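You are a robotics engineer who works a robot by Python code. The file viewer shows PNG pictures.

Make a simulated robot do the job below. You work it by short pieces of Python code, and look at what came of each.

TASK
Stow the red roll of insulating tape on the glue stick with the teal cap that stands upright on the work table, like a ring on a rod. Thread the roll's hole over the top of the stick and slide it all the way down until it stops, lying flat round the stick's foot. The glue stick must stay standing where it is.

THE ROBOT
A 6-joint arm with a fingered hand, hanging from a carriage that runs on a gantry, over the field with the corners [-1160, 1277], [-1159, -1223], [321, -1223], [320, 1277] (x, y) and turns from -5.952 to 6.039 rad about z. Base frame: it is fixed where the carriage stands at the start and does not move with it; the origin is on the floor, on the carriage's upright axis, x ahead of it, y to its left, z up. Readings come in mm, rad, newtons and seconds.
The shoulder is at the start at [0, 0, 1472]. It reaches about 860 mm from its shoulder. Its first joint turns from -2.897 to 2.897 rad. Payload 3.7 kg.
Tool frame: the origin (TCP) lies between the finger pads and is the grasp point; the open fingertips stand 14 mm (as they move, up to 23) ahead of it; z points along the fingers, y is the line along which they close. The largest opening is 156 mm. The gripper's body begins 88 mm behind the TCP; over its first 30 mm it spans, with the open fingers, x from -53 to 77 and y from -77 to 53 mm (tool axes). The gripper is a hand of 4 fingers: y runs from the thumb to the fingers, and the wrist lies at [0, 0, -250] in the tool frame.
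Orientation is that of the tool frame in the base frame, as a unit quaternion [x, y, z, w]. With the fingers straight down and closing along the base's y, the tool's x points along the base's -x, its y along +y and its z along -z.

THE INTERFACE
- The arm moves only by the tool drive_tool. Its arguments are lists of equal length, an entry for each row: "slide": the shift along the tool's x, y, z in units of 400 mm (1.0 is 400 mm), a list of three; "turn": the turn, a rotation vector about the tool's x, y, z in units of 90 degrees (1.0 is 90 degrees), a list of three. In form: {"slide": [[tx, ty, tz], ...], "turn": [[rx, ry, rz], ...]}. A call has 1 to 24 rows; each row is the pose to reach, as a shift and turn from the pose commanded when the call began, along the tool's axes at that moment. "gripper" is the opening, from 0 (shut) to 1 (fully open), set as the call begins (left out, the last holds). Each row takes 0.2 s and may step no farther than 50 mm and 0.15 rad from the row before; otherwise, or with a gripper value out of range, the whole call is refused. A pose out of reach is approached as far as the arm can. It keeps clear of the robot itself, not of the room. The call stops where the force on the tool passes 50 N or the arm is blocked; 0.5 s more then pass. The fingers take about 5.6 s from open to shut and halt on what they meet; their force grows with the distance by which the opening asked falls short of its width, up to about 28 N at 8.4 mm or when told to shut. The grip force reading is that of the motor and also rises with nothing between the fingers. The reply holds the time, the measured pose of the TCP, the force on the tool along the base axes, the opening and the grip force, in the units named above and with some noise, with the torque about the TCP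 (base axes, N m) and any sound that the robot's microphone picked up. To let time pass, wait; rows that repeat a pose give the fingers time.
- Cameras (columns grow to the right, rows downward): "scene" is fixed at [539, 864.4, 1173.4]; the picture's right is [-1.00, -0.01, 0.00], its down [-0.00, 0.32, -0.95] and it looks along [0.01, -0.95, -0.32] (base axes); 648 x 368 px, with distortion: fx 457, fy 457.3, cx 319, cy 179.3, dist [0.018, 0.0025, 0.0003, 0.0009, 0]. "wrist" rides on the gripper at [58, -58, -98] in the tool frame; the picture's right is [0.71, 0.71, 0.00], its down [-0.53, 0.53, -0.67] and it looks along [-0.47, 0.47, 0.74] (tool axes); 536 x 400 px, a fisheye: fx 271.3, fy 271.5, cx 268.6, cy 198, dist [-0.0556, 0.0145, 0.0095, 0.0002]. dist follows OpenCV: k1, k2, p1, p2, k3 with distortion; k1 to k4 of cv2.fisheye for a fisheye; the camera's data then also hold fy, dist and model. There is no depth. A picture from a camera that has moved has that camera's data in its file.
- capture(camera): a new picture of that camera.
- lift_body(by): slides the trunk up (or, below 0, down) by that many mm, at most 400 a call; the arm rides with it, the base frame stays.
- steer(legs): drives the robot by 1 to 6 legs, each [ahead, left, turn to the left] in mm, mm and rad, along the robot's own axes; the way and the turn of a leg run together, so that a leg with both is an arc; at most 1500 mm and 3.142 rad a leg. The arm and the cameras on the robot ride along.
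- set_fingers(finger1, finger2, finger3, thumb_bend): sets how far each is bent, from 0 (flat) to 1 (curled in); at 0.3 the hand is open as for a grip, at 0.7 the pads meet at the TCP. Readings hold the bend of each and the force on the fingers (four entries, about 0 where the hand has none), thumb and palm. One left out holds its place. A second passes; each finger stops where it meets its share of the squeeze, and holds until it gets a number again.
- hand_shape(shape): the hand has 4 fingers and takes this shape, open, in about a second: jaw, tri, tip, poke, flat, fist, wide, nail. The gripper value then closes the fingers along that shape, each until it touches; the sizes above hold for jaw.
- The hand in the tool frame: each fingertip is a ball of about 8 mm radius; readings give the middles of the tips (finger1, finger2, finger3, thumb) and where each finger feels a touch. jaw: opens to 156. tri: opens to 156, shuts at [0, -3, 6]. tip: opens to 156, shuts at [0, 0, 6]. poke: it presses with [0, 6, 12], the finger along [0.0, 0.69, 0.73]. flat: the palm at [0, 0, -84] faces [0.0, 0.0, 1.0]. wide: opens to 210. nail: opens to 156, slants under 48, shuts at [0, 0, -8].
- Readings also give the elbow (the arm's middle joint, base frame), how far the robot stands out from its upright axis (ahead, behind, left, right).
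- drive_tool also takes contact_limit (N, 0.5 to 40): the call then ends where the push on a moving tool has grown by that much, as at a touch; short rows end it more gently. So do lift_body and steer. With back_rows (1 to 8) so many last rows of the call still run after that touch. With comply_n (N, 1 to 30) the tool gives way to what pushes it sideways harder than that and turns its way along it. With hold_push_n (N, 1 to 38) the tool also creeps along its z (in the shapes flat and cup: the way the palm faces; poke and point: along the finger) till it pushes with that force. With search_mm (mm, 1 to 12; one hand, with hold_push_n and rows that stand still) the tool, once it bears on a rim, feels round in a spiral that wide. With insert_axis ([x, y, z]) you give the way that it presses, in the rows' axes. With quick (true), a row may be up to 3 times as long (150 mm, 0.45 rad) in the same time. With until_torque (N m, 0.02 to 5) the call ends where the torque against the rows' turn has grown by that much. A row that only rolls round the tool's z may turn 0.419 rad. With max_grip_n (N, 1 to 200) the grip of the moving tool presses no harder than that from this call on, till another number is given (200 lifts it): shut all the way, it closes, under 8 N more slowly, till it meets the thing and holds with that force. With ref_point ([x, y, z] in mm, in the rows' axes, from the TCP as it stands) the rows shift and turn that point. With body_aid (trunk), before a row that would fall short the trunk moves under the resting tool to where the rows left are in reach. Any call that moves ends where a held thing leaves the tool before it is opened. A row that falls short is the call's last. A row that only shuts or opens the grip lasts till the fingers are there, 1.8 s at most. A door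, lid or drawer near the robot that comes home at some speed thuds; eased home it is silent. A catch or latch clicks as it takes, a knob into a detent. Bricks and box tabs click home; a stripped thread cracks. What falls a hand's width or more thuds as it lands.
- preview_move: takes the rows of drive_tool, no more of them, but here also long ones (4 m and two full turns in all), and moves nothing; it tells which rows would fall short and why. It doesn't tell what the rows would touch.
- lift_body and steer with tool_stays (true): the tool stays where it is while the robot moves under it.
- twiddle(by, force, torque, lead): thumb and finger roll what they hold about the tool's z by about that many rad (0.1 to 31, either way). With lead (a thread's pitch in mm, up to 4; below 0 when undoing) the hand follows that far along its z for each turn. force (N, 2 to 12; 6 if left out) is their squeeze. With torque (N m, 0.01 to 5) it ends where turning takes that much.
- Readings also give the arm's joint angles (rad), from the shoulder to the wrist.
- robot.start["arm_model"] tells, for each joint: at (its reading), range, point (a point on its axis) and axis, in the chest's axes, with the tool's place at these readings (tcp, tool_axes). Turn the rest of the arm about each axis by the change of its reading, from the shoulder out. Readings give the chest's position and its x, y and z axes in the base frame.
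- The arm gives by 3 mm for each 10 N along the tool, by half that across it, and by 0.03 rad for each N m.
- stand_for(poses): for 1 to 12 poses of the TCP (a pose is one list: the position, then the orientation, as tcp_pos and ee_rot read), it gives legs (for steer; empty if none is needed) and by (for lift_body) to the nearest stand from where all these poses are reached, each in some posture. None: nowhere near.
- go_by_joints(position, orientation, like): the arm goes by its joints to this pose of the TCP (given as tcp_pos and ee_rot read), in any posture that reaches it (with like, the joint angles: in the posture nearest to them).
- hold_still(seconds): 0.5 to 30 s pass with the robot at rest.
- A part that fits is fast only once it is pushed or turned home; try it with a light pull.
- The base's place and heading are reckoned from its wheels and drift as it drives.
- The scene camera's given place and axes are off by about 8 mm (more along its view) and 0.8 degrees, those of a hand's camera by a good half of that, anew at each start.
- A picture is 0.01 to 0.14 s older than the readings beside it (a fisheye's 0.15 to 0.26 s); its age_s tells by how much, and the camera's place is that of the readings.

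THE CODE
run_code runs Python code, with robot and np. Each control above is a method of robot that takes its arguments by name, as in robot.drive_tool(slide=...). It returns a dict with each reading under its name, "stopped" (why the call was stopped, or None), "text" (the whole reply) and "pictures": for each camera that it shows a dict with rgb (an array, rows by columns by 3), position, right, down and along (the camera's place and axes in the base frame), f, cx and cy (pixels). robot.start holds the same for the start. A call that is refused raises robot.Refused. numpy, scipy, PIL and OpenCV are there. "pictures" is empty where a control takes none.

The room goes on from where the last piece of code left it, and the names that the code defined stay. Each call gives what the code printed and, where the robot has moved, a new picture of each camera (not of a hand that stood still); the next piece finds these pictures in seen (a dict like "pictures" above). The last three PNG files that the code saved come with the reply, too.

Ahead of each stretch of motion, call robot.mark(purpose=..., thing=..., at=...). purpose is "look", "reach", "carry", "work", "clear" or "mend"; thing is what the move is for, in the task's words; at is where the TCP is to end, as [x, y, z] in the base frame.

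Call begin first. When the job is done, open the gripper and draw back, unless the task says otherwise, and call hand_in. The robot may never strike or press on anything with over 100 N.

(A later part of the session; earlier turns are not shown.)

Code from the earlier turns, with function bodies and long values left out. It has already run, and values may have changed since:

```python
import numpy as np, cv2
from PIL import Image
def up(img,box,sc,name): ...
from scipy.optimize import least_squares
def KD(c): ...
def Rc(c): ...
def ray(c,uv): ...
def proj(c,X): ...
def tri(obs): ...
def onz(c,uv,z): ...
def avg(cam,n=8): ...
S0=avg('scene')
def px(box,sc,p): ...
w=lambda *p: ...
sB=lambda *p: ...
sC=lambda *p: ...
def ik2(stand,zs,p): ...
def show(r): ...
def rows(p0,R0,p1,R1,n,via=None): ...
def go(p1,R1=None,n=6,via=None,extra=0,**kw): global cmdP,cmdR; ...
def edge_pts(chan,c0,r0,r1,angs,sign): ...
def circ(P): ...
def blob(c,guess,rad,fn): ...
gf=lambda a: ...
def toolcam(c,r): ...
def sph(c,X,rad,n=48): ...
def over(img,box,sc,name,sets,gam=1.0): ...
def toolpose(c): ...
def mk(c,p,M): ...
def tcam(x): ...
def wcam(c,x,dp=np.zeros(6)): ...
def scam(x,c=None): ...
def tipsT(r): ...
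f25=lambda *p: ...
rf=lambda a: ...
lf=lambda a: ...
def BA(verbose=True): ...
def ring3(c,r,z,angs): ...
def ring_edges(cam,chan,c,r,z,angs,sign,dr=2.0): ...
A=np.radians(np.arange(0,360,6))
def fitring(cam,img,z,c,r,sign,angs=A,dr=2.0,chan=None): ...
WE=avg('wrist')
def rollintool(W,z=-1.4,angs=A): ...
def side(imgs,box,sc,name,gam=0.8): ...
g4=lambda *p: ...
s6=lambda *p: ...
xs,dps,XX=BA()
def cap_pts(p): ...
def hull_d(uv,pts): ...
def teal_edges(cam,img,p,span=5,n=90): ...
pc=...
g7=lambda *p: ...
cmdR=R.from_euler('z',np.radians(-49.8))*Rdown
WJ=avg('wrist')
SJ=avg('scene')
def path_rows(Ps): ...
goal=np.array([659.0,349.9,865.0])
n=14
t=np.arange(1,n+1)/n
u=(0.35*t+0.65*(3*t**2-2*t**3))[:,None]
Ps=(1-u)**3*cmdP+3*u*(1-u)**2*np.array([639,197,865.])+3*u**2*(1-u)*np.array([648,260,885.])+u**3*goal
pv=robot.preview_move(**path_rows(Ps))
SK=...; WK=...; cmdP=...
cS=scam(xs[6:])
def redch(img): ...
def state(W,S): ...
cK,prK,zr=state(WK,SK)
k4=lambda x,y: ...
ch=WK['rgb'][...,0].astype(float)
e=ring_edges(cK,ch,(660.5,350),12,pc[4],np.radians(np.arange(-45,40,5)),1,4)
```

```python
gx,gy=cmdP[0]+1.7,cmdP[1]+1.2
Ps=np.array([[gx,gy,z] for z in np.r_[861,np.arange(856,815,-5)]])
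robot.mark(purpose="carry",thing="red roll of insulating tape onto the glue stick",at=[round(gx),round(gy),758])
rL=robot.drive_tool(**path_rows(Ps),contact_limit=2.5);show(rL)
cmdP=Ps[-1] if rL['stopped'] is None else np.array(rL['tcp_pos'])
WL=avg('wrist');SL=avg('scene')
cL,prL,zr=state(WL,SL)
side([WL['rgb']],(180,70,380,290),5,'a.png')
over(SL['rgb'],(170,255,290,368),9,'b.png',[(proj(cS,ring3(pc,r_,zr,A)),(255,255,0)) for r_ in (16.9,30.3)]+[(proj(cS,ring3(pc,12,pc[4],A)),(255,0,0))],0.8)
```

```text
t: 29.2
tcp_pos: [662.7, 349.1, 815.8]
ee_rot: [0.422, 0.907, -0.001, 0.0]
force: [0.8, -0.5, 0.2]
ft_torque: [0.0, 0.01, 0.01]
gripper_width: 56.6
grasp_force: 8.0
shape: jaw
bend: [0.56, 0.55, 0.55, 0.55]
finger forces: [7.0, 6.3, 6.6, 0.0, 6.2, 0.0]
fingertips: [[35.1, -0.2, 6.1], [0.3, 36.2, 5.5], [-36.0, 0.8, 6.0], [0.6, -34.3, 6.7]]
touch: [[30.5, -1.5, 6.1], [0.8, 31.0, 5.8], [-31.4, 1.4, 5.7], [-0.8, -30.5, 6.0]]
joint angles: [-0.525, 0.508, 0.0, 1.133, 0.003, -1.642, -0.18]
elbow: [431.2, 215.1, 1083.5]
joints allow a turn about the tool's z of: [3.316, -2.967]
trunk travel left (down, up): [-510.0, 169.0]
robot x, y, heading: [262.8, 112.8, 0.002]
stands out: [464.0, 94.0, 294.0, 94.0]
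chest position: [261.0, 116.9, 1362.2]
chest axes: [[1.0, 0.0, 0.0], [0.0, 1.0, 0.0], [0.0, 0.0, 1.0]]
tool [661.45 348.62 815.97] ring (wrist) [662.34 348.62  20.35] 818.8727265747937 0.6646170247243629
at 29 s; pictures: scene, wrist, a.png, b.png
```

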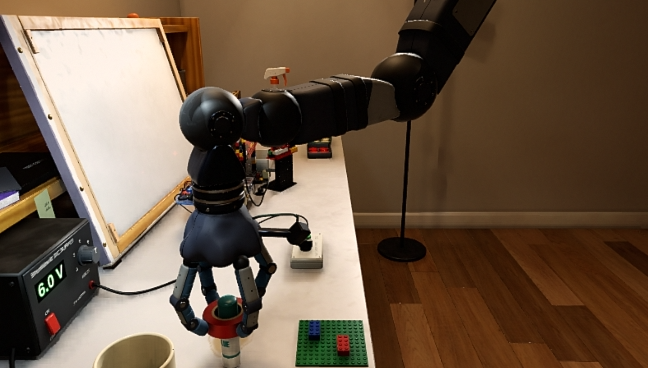

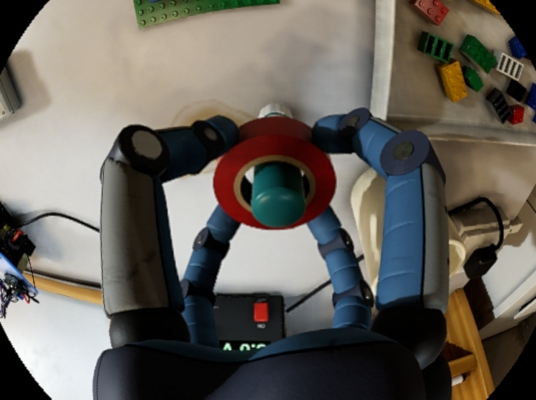

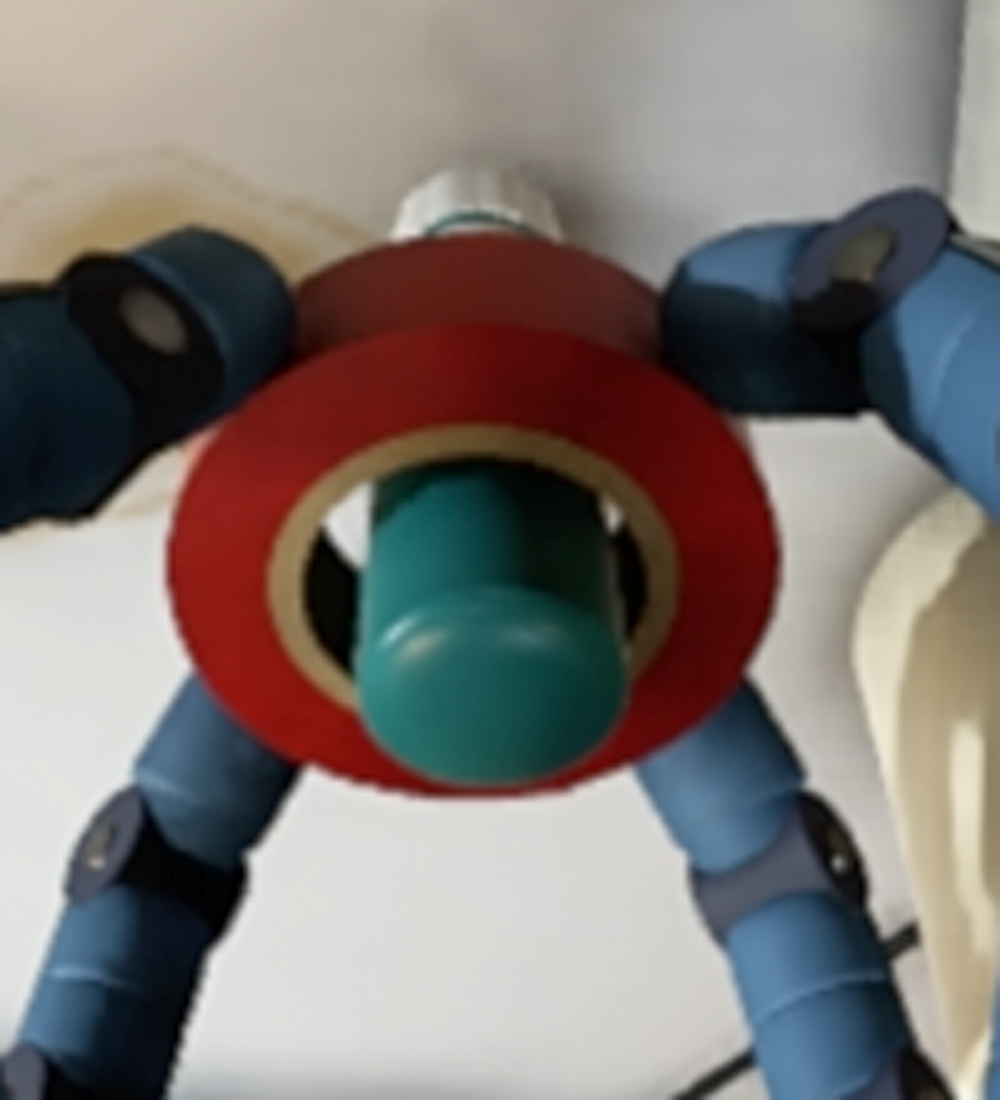

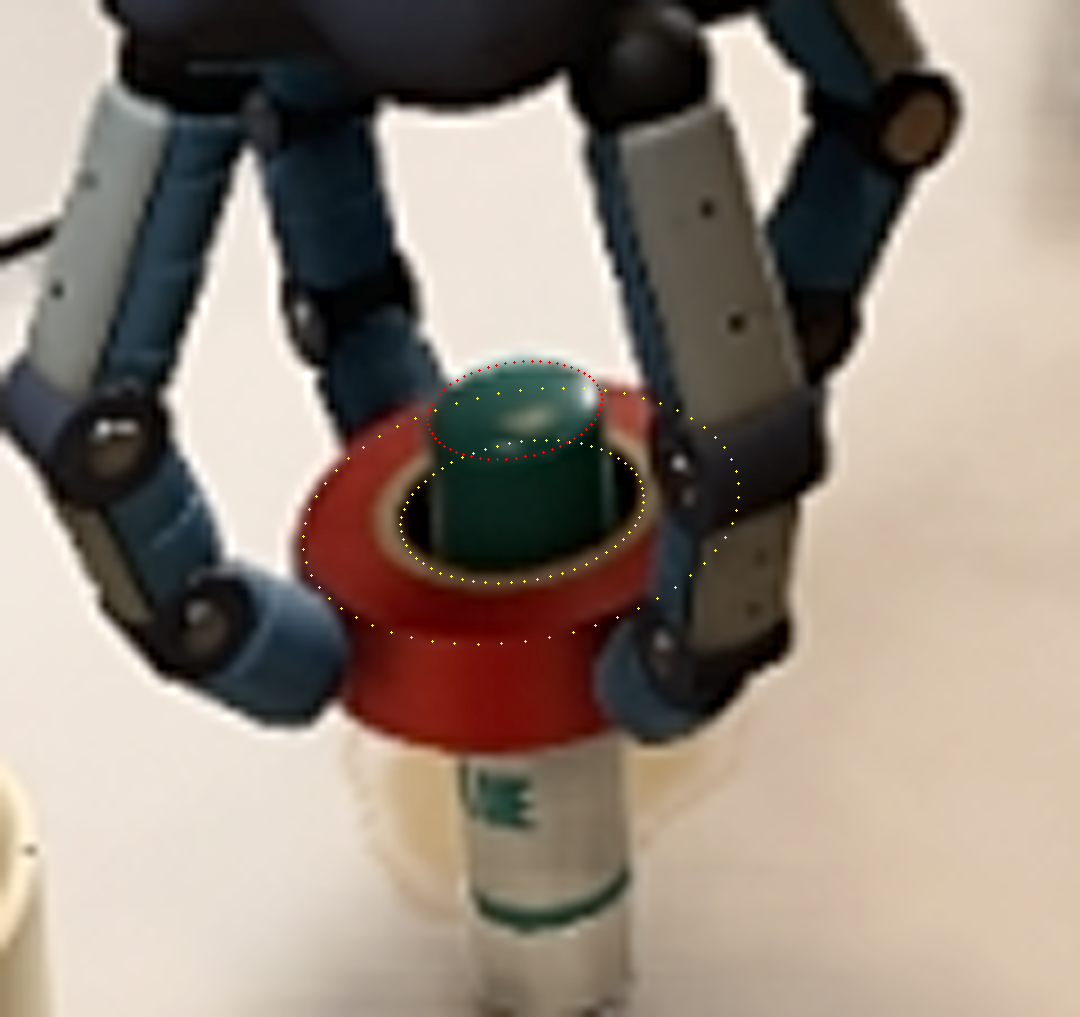

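```python
zs=np.r_[np.arange(811,762,-5),762.5,760,758.5,757.5,756.7,756.0]
k=np.clip(np.arange(1,len(zs)+1)/5,0,1)
Ps=np.c_[cmdP[0]-0.8*k,cmdP[1]+1.4*k,zs]
robot.mark(purpose="carry",thing="red roll of insulating tape down the glue stick",at=Ps[-1].round(0).tolist())
rM=robot.drive_tool(**path_rows(Ps),contact_limit=3.0);show(rM)
cmdP=Ps[-1] if rM['stopped'] is None else np.array(rM['tcp_pos'])
WM=avg('wrist');SM=avg('scene')
cM,prM,zr=state(WM,SM)
side([WL['rgb'],WM['rgb']],(170,70,390,400),3,'a.png')
over(SM['rgb'],(150,240,300,368),8,'b.png',[(proj(cS,ring3(pc,r_,759.8,A)),(255,255,0)) for r_ in (16.9,30.3)]+[(proj(cS,ring3(pc,12,pc[3],A)),(255,0,0))],0.8)
```

```text
t: 32.6
tcp_pos: [661.7, 351.2, 757.4]
ee_rot: [0.422, 0.907, 0.0, 0.001]
force: [0.2, 0.0, -0.8]
ft_torque: [0.02, -0.01, -0.02]
gripper_width: 56.6
grasp_force: 8.1
shape: jaw
bend: [0.56, 0.55, 0.55, 0.55]
finger forces: [6.8, 6.6, 6.6, 0.0, 6.0, 0.1]
fingertips: [[35.1, -0.2, 6.1], [0.3, 36.2, 5.5], [-36.8, 1.2, 5.9], [0.6, -34.3, 6.7]]
touch: [[30.3, -1.2, 5.4], [2.1, 31.1, 6.2], [-30.6, 2.0, 5.4], [-1.2, -30.1, 6.6]]
joint angles: [-0.531, 0.559, 0.0, 0.817, -0.002, -1.375, -0.169]
elbow: [443.1, 221.4, 1092.8]
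joints allow a turn about the tool's z of: [3.142, -2.793]
trunk travel left (down, up): [-510.0, 169.0]
robot x, y, heading: [262.8, 112.8, 0.002]
stands out: [463.0, 94.0, 298.0, 94.0]
chest position: [261.1, 117.0, 1362.2]
chest axes: [[1.0, 0.0, 0.0], [0.0, 1.0, 0.0], [0.0, 0.0, 1.0]]
tool [661.26 351.7  758.12] ring (wrist) [662.2  351.71  20.32] 761.0196265465817 0.6710792704888545
at 33 s; pictures: scene, wrist, a.png, b.png
```

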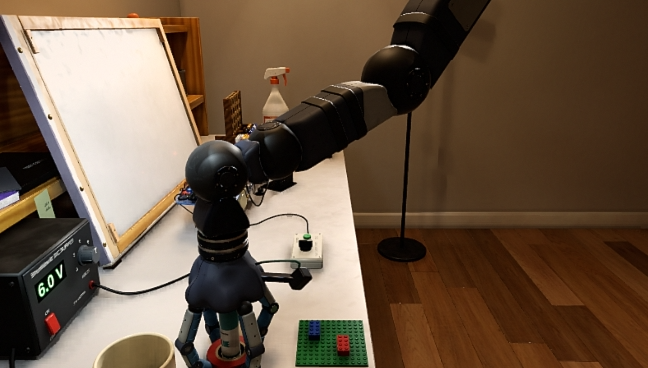

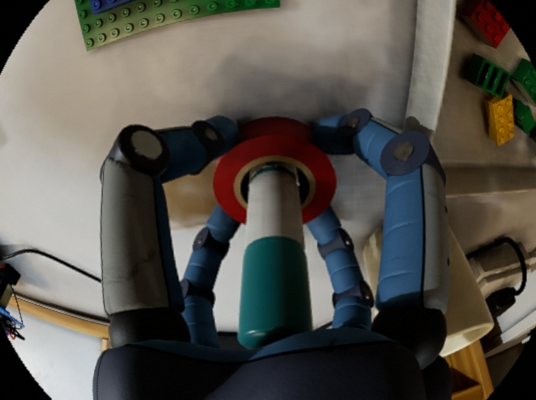

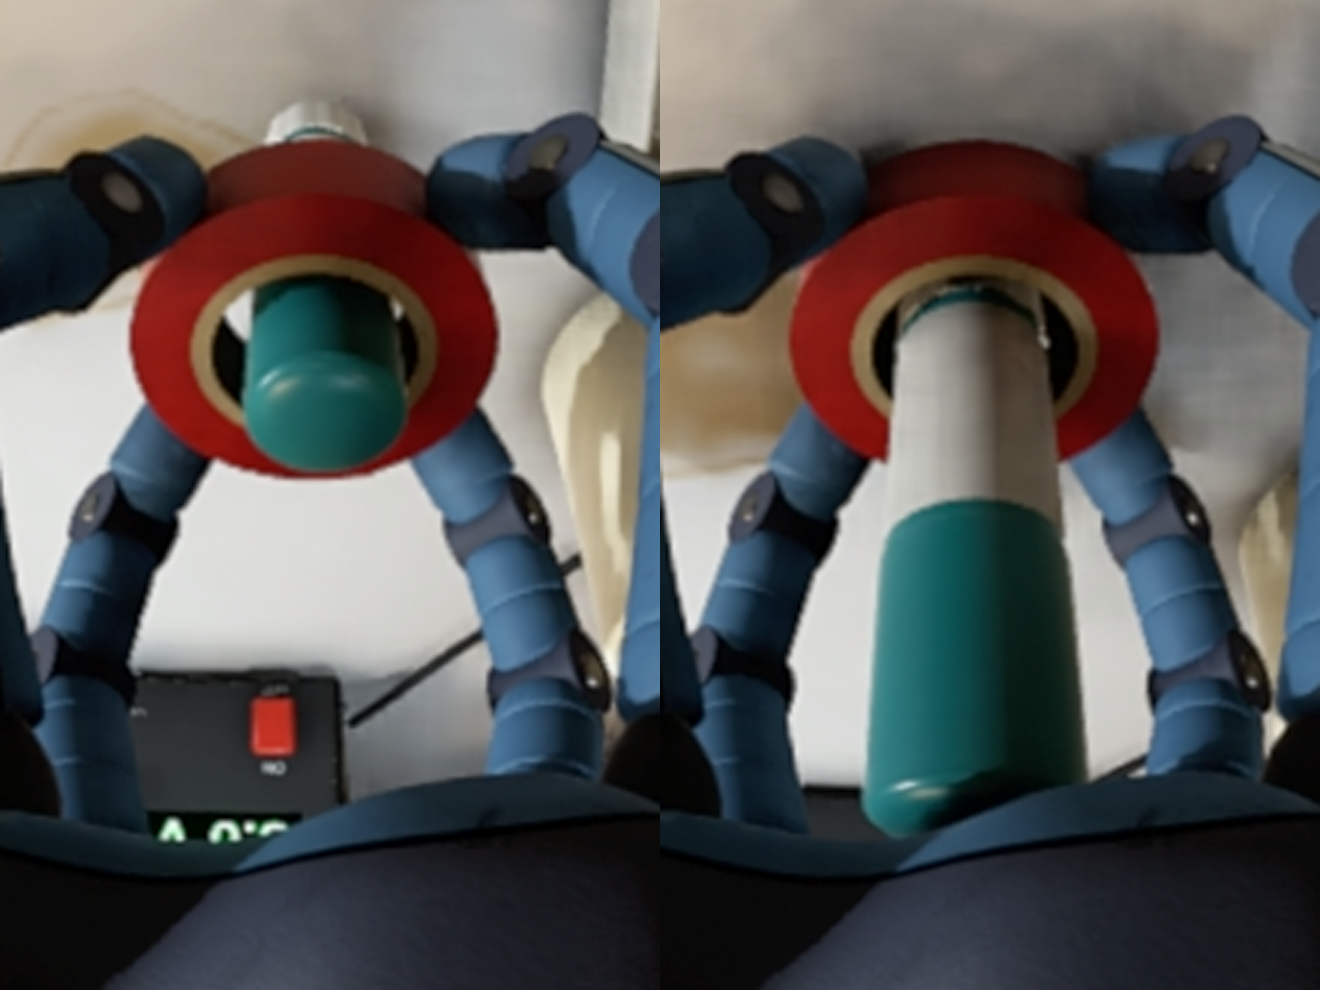

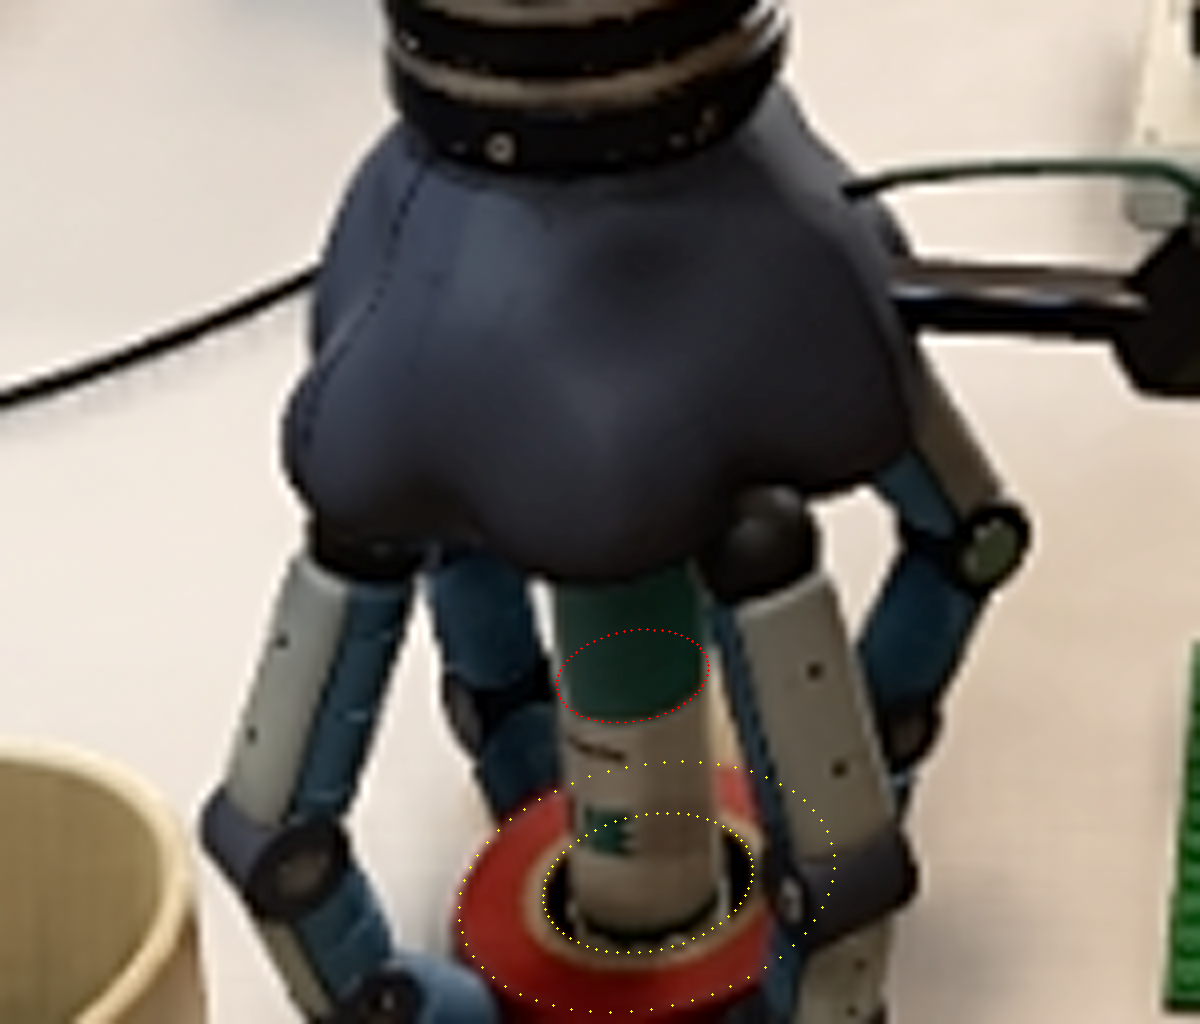

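```python
robot.mark(purpose="clear",thing="red roll of insulating tape",at=[660,352,990])
rN=go(cmdP+[0,0,-0.6],n=1,extra=4,gripper=0.5)
if rN['stopped'] is None and rN['gripper_width']>70 and max(rN['finger forces'])<1:
    rO=go([cmdP[0]-1,cmdP[1]-1,895],n=7)
    if rO['stopped'] is None:
        rP=robot.lift_body(by=95);show(rP)
WP=avg('wrist');SP=avg('scene')
side([S0['rgb'],SP['rgb']],(170,275,290,368),7,'a.png',1)
up(WP['rgb'],(215,30,335,150),8,'b.png')
Image.fromarray(np.vstack([cv2.resize(i,None,fx=1.7,fy=1.7) for i in (S0['rgb'],SP['rgb'])])).save('c.png')
```

```text
t: 34.7
tcp_pos: [660.9, 353.2, 756.0]
ee_rot: [0.422, 0.907, -0.001, 0.0]
force: [0.3, 0.2, 0.3]
mean force: [-0.27, 0.15, 0.21]
ft_torque: [0.01, -0.01, 0.0]
gripper_width: 78.0
grasp_force: 0.2
shape: jaw
bend: [0.5, 0.5, 0.5, 0.5]
finger forces: [0.0, 0.1, 0.1, 0.0, 0.0, 0.1]
fingertips: [[46.5, 0.4, 5.6], [-2.0, 47.6, 6.3], [-47.5, -0.2, 5.9], [0.0, -46.7, 6.0]]
joint angles: [-0.531, 0.562, 0.0, 0.806, -0.002, -1.368, -0.169]
elbow: [443.8, 224.6, 1094.3]
joints allow a turn about the tool's z of: [3.142, -2.793]
trunk travel left (down, up): [-510.0, 169.0]
robot x, y, heading: [262.8, 112.8, 0.002]
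stands out: [467.0, 94.0, 302.0, 94.0]
chest position: [261.1, 117.0, 1362.2]
chest axes: [[1.0, 0.0, 0.0], [0.0, 1.0, 0.0], [0.0, 0.0, 1.0]]
cmd [659.9 352.5 755.4] [0.421, 0.907, 0.0, 0.0]
t: 36.6
tcp_pos: [660.2, 351.0, 895.8]
ee_rot: [0.422, 0.907, -0.001, 0.0]
force: [-0.3, 0.2, 0.4]
ft_torque: [-0.01, 0.0, 0.05]
gripper_width: 78.4
grasp_force: 0.1
shape: jaw
bend: [0.5, 0.5, 0.5, 0.5]
finger forces: [0.0, 0.0, 0.1, 0.0, 0.0, 0.0]
fingertips: [[46.5, 0.4, 5.6], [-2.0, 47.6, 6.3], [-47.5, -0.2, 5.9], [0.0, -46.7, 6.0]]
joint angles: [-0.531, 0.527, 0.0, 1.401, 0.002, -1.927, -0.171]
elbow: [433.7, 220.1, 1089.2]
joints allow a turn about the tool's z of: [3.142, -2.793]
trunk travel left (down, up): [-510.0, 169.0]
robot x, y, heading: [262.8, 112.8, 0.002]
stands out: [466.0, 94.0, 301.0, 94.0]
chest position: [261.0, 117.0, 1362.2]
chest axes: [[1.0, 0.0, 0.0], [0.0, 1.0, 0.0], [0.0, 0.0, 1.0]]
cmd [658.9 351.5 895. ] [0.421, 0.907, 0.0, 0.0]
t: 38.3
tcp_pos: [659.9, 350.4, 991.2]
ee_rot: [0.422, 0.907, -0.001, 0.0]
force: [0.4, 0.5, 0.3]
ft_torque: [0.0, 0.02, 0.02]
gripper_width: 78.4
grasp_force: 0.1
shape: jaw
bend: [0.5, 0.5, 0.5, 0.5]
finger forces: [0.0, 0.0, 0.0, 0.0, 0.0, 0.0]
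fingertips: [[46.5, 0.4, 5.6], [-2.0, 47.6, 6.3], [-47.5, -0.2, 5.9], [0.0, -46.7, 6.0]]
joint angles: [-0.531, 0.527, 0.0, 1.396, 0.002, -1.923, -0.171]
elbow: [434.7, 219.0, 1182.7]
trunk travel left (down, up): [-605.0, 74.0]
robot x, y, heading: [262.8, 112.8, 0.002]
stands out: [466.0, 94.0, 301.0, 94.0]
chest position: [261.4, 117.5, 1458.0]
chest axes: [[1.0, 0.0, 0.0], [0.0, 1.0, 0.0], [0.0, 0.0, 1.0]]
at 38 s; pictures: scene, wrist, a.png, b.png, c.png
```

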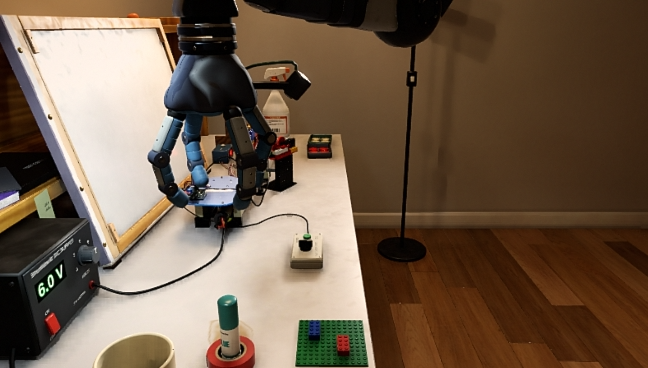

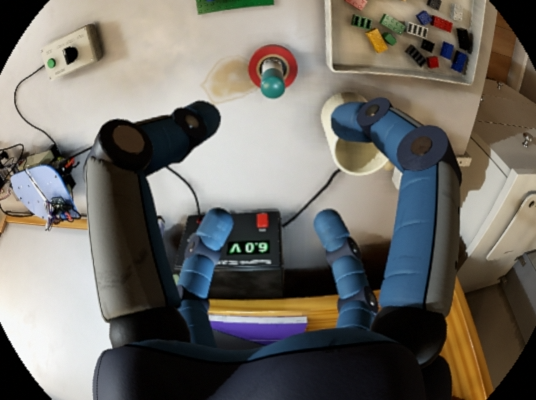

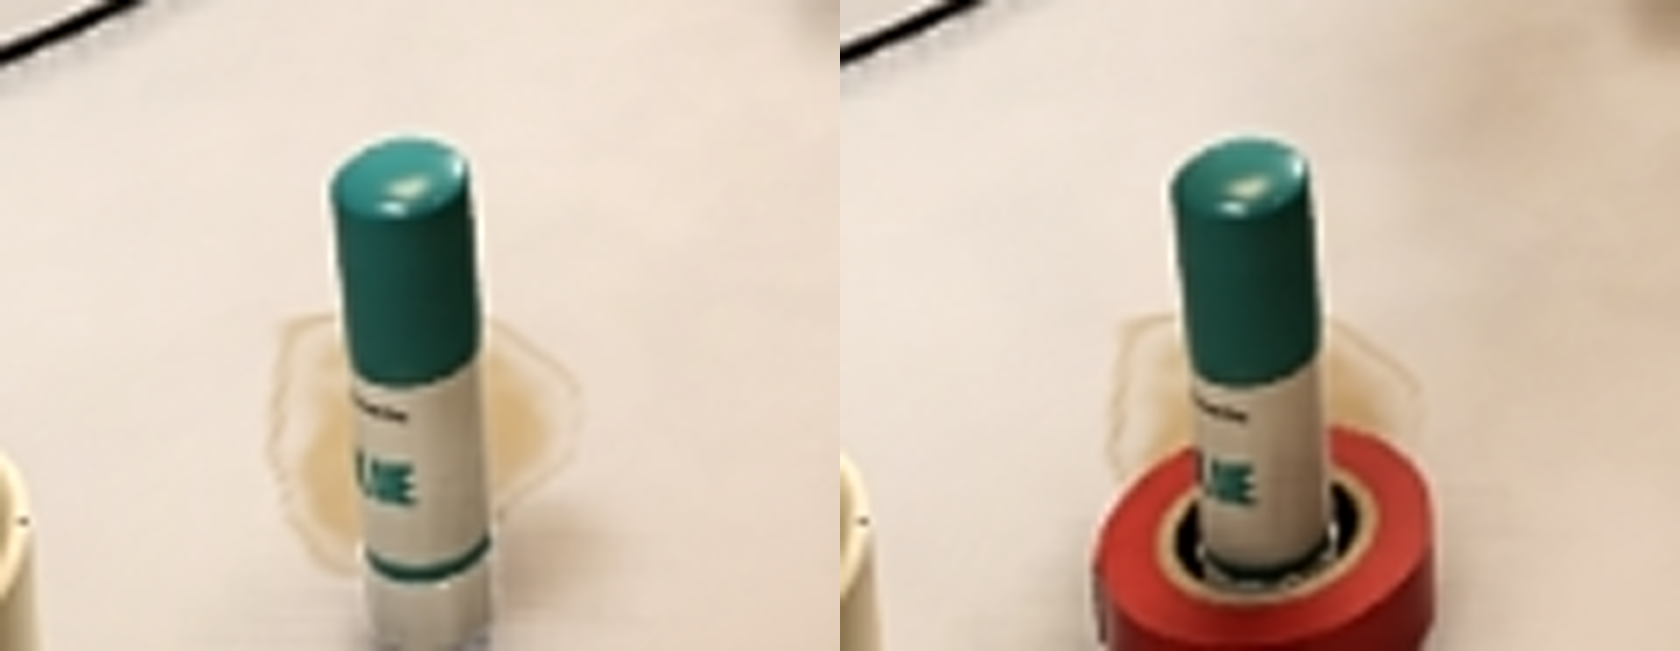

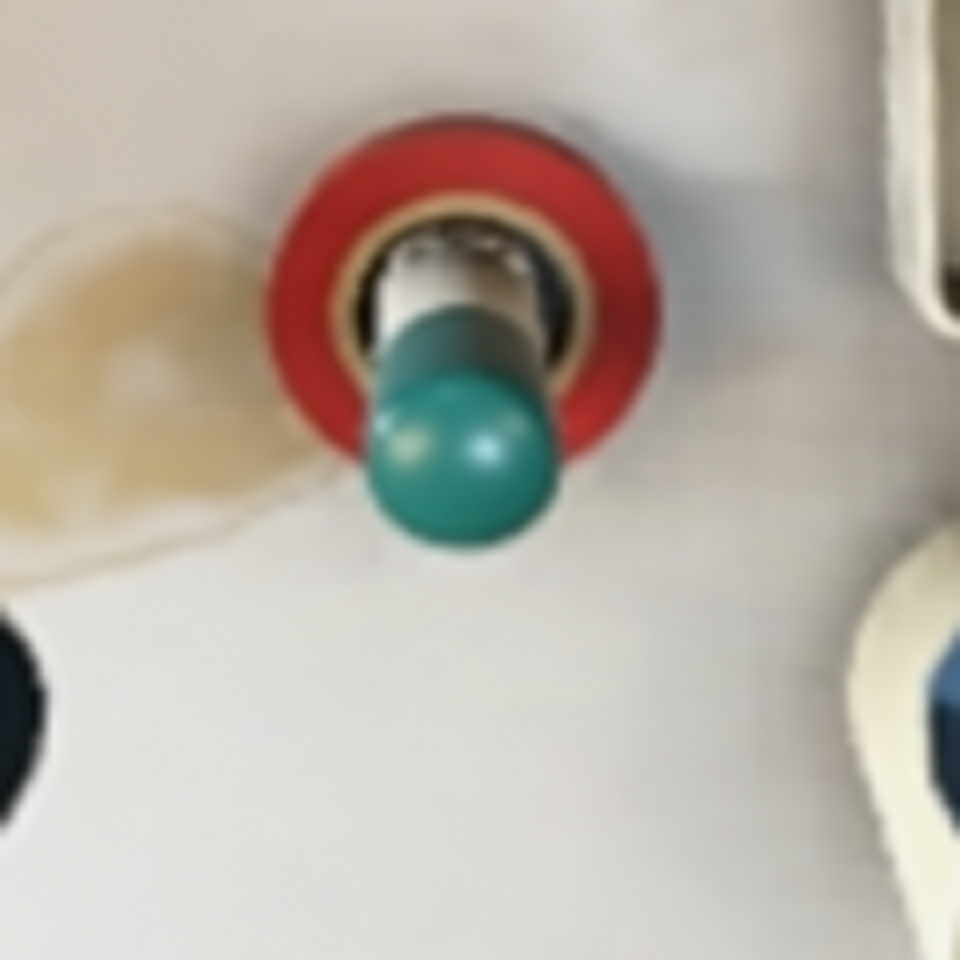

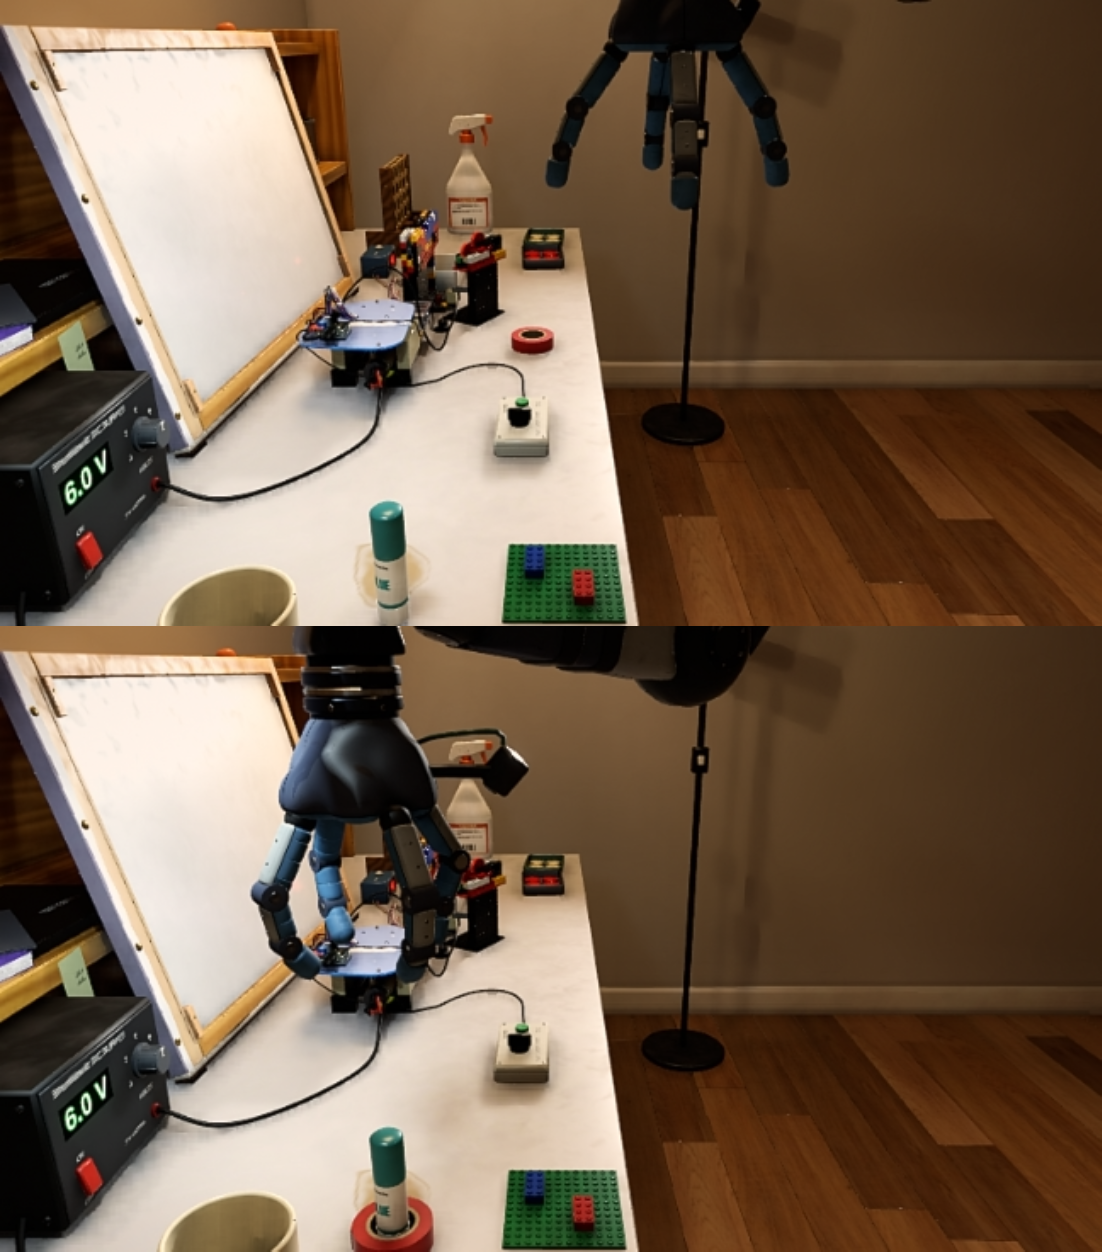

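Request:
hand_in()

```text
Handed in.
```

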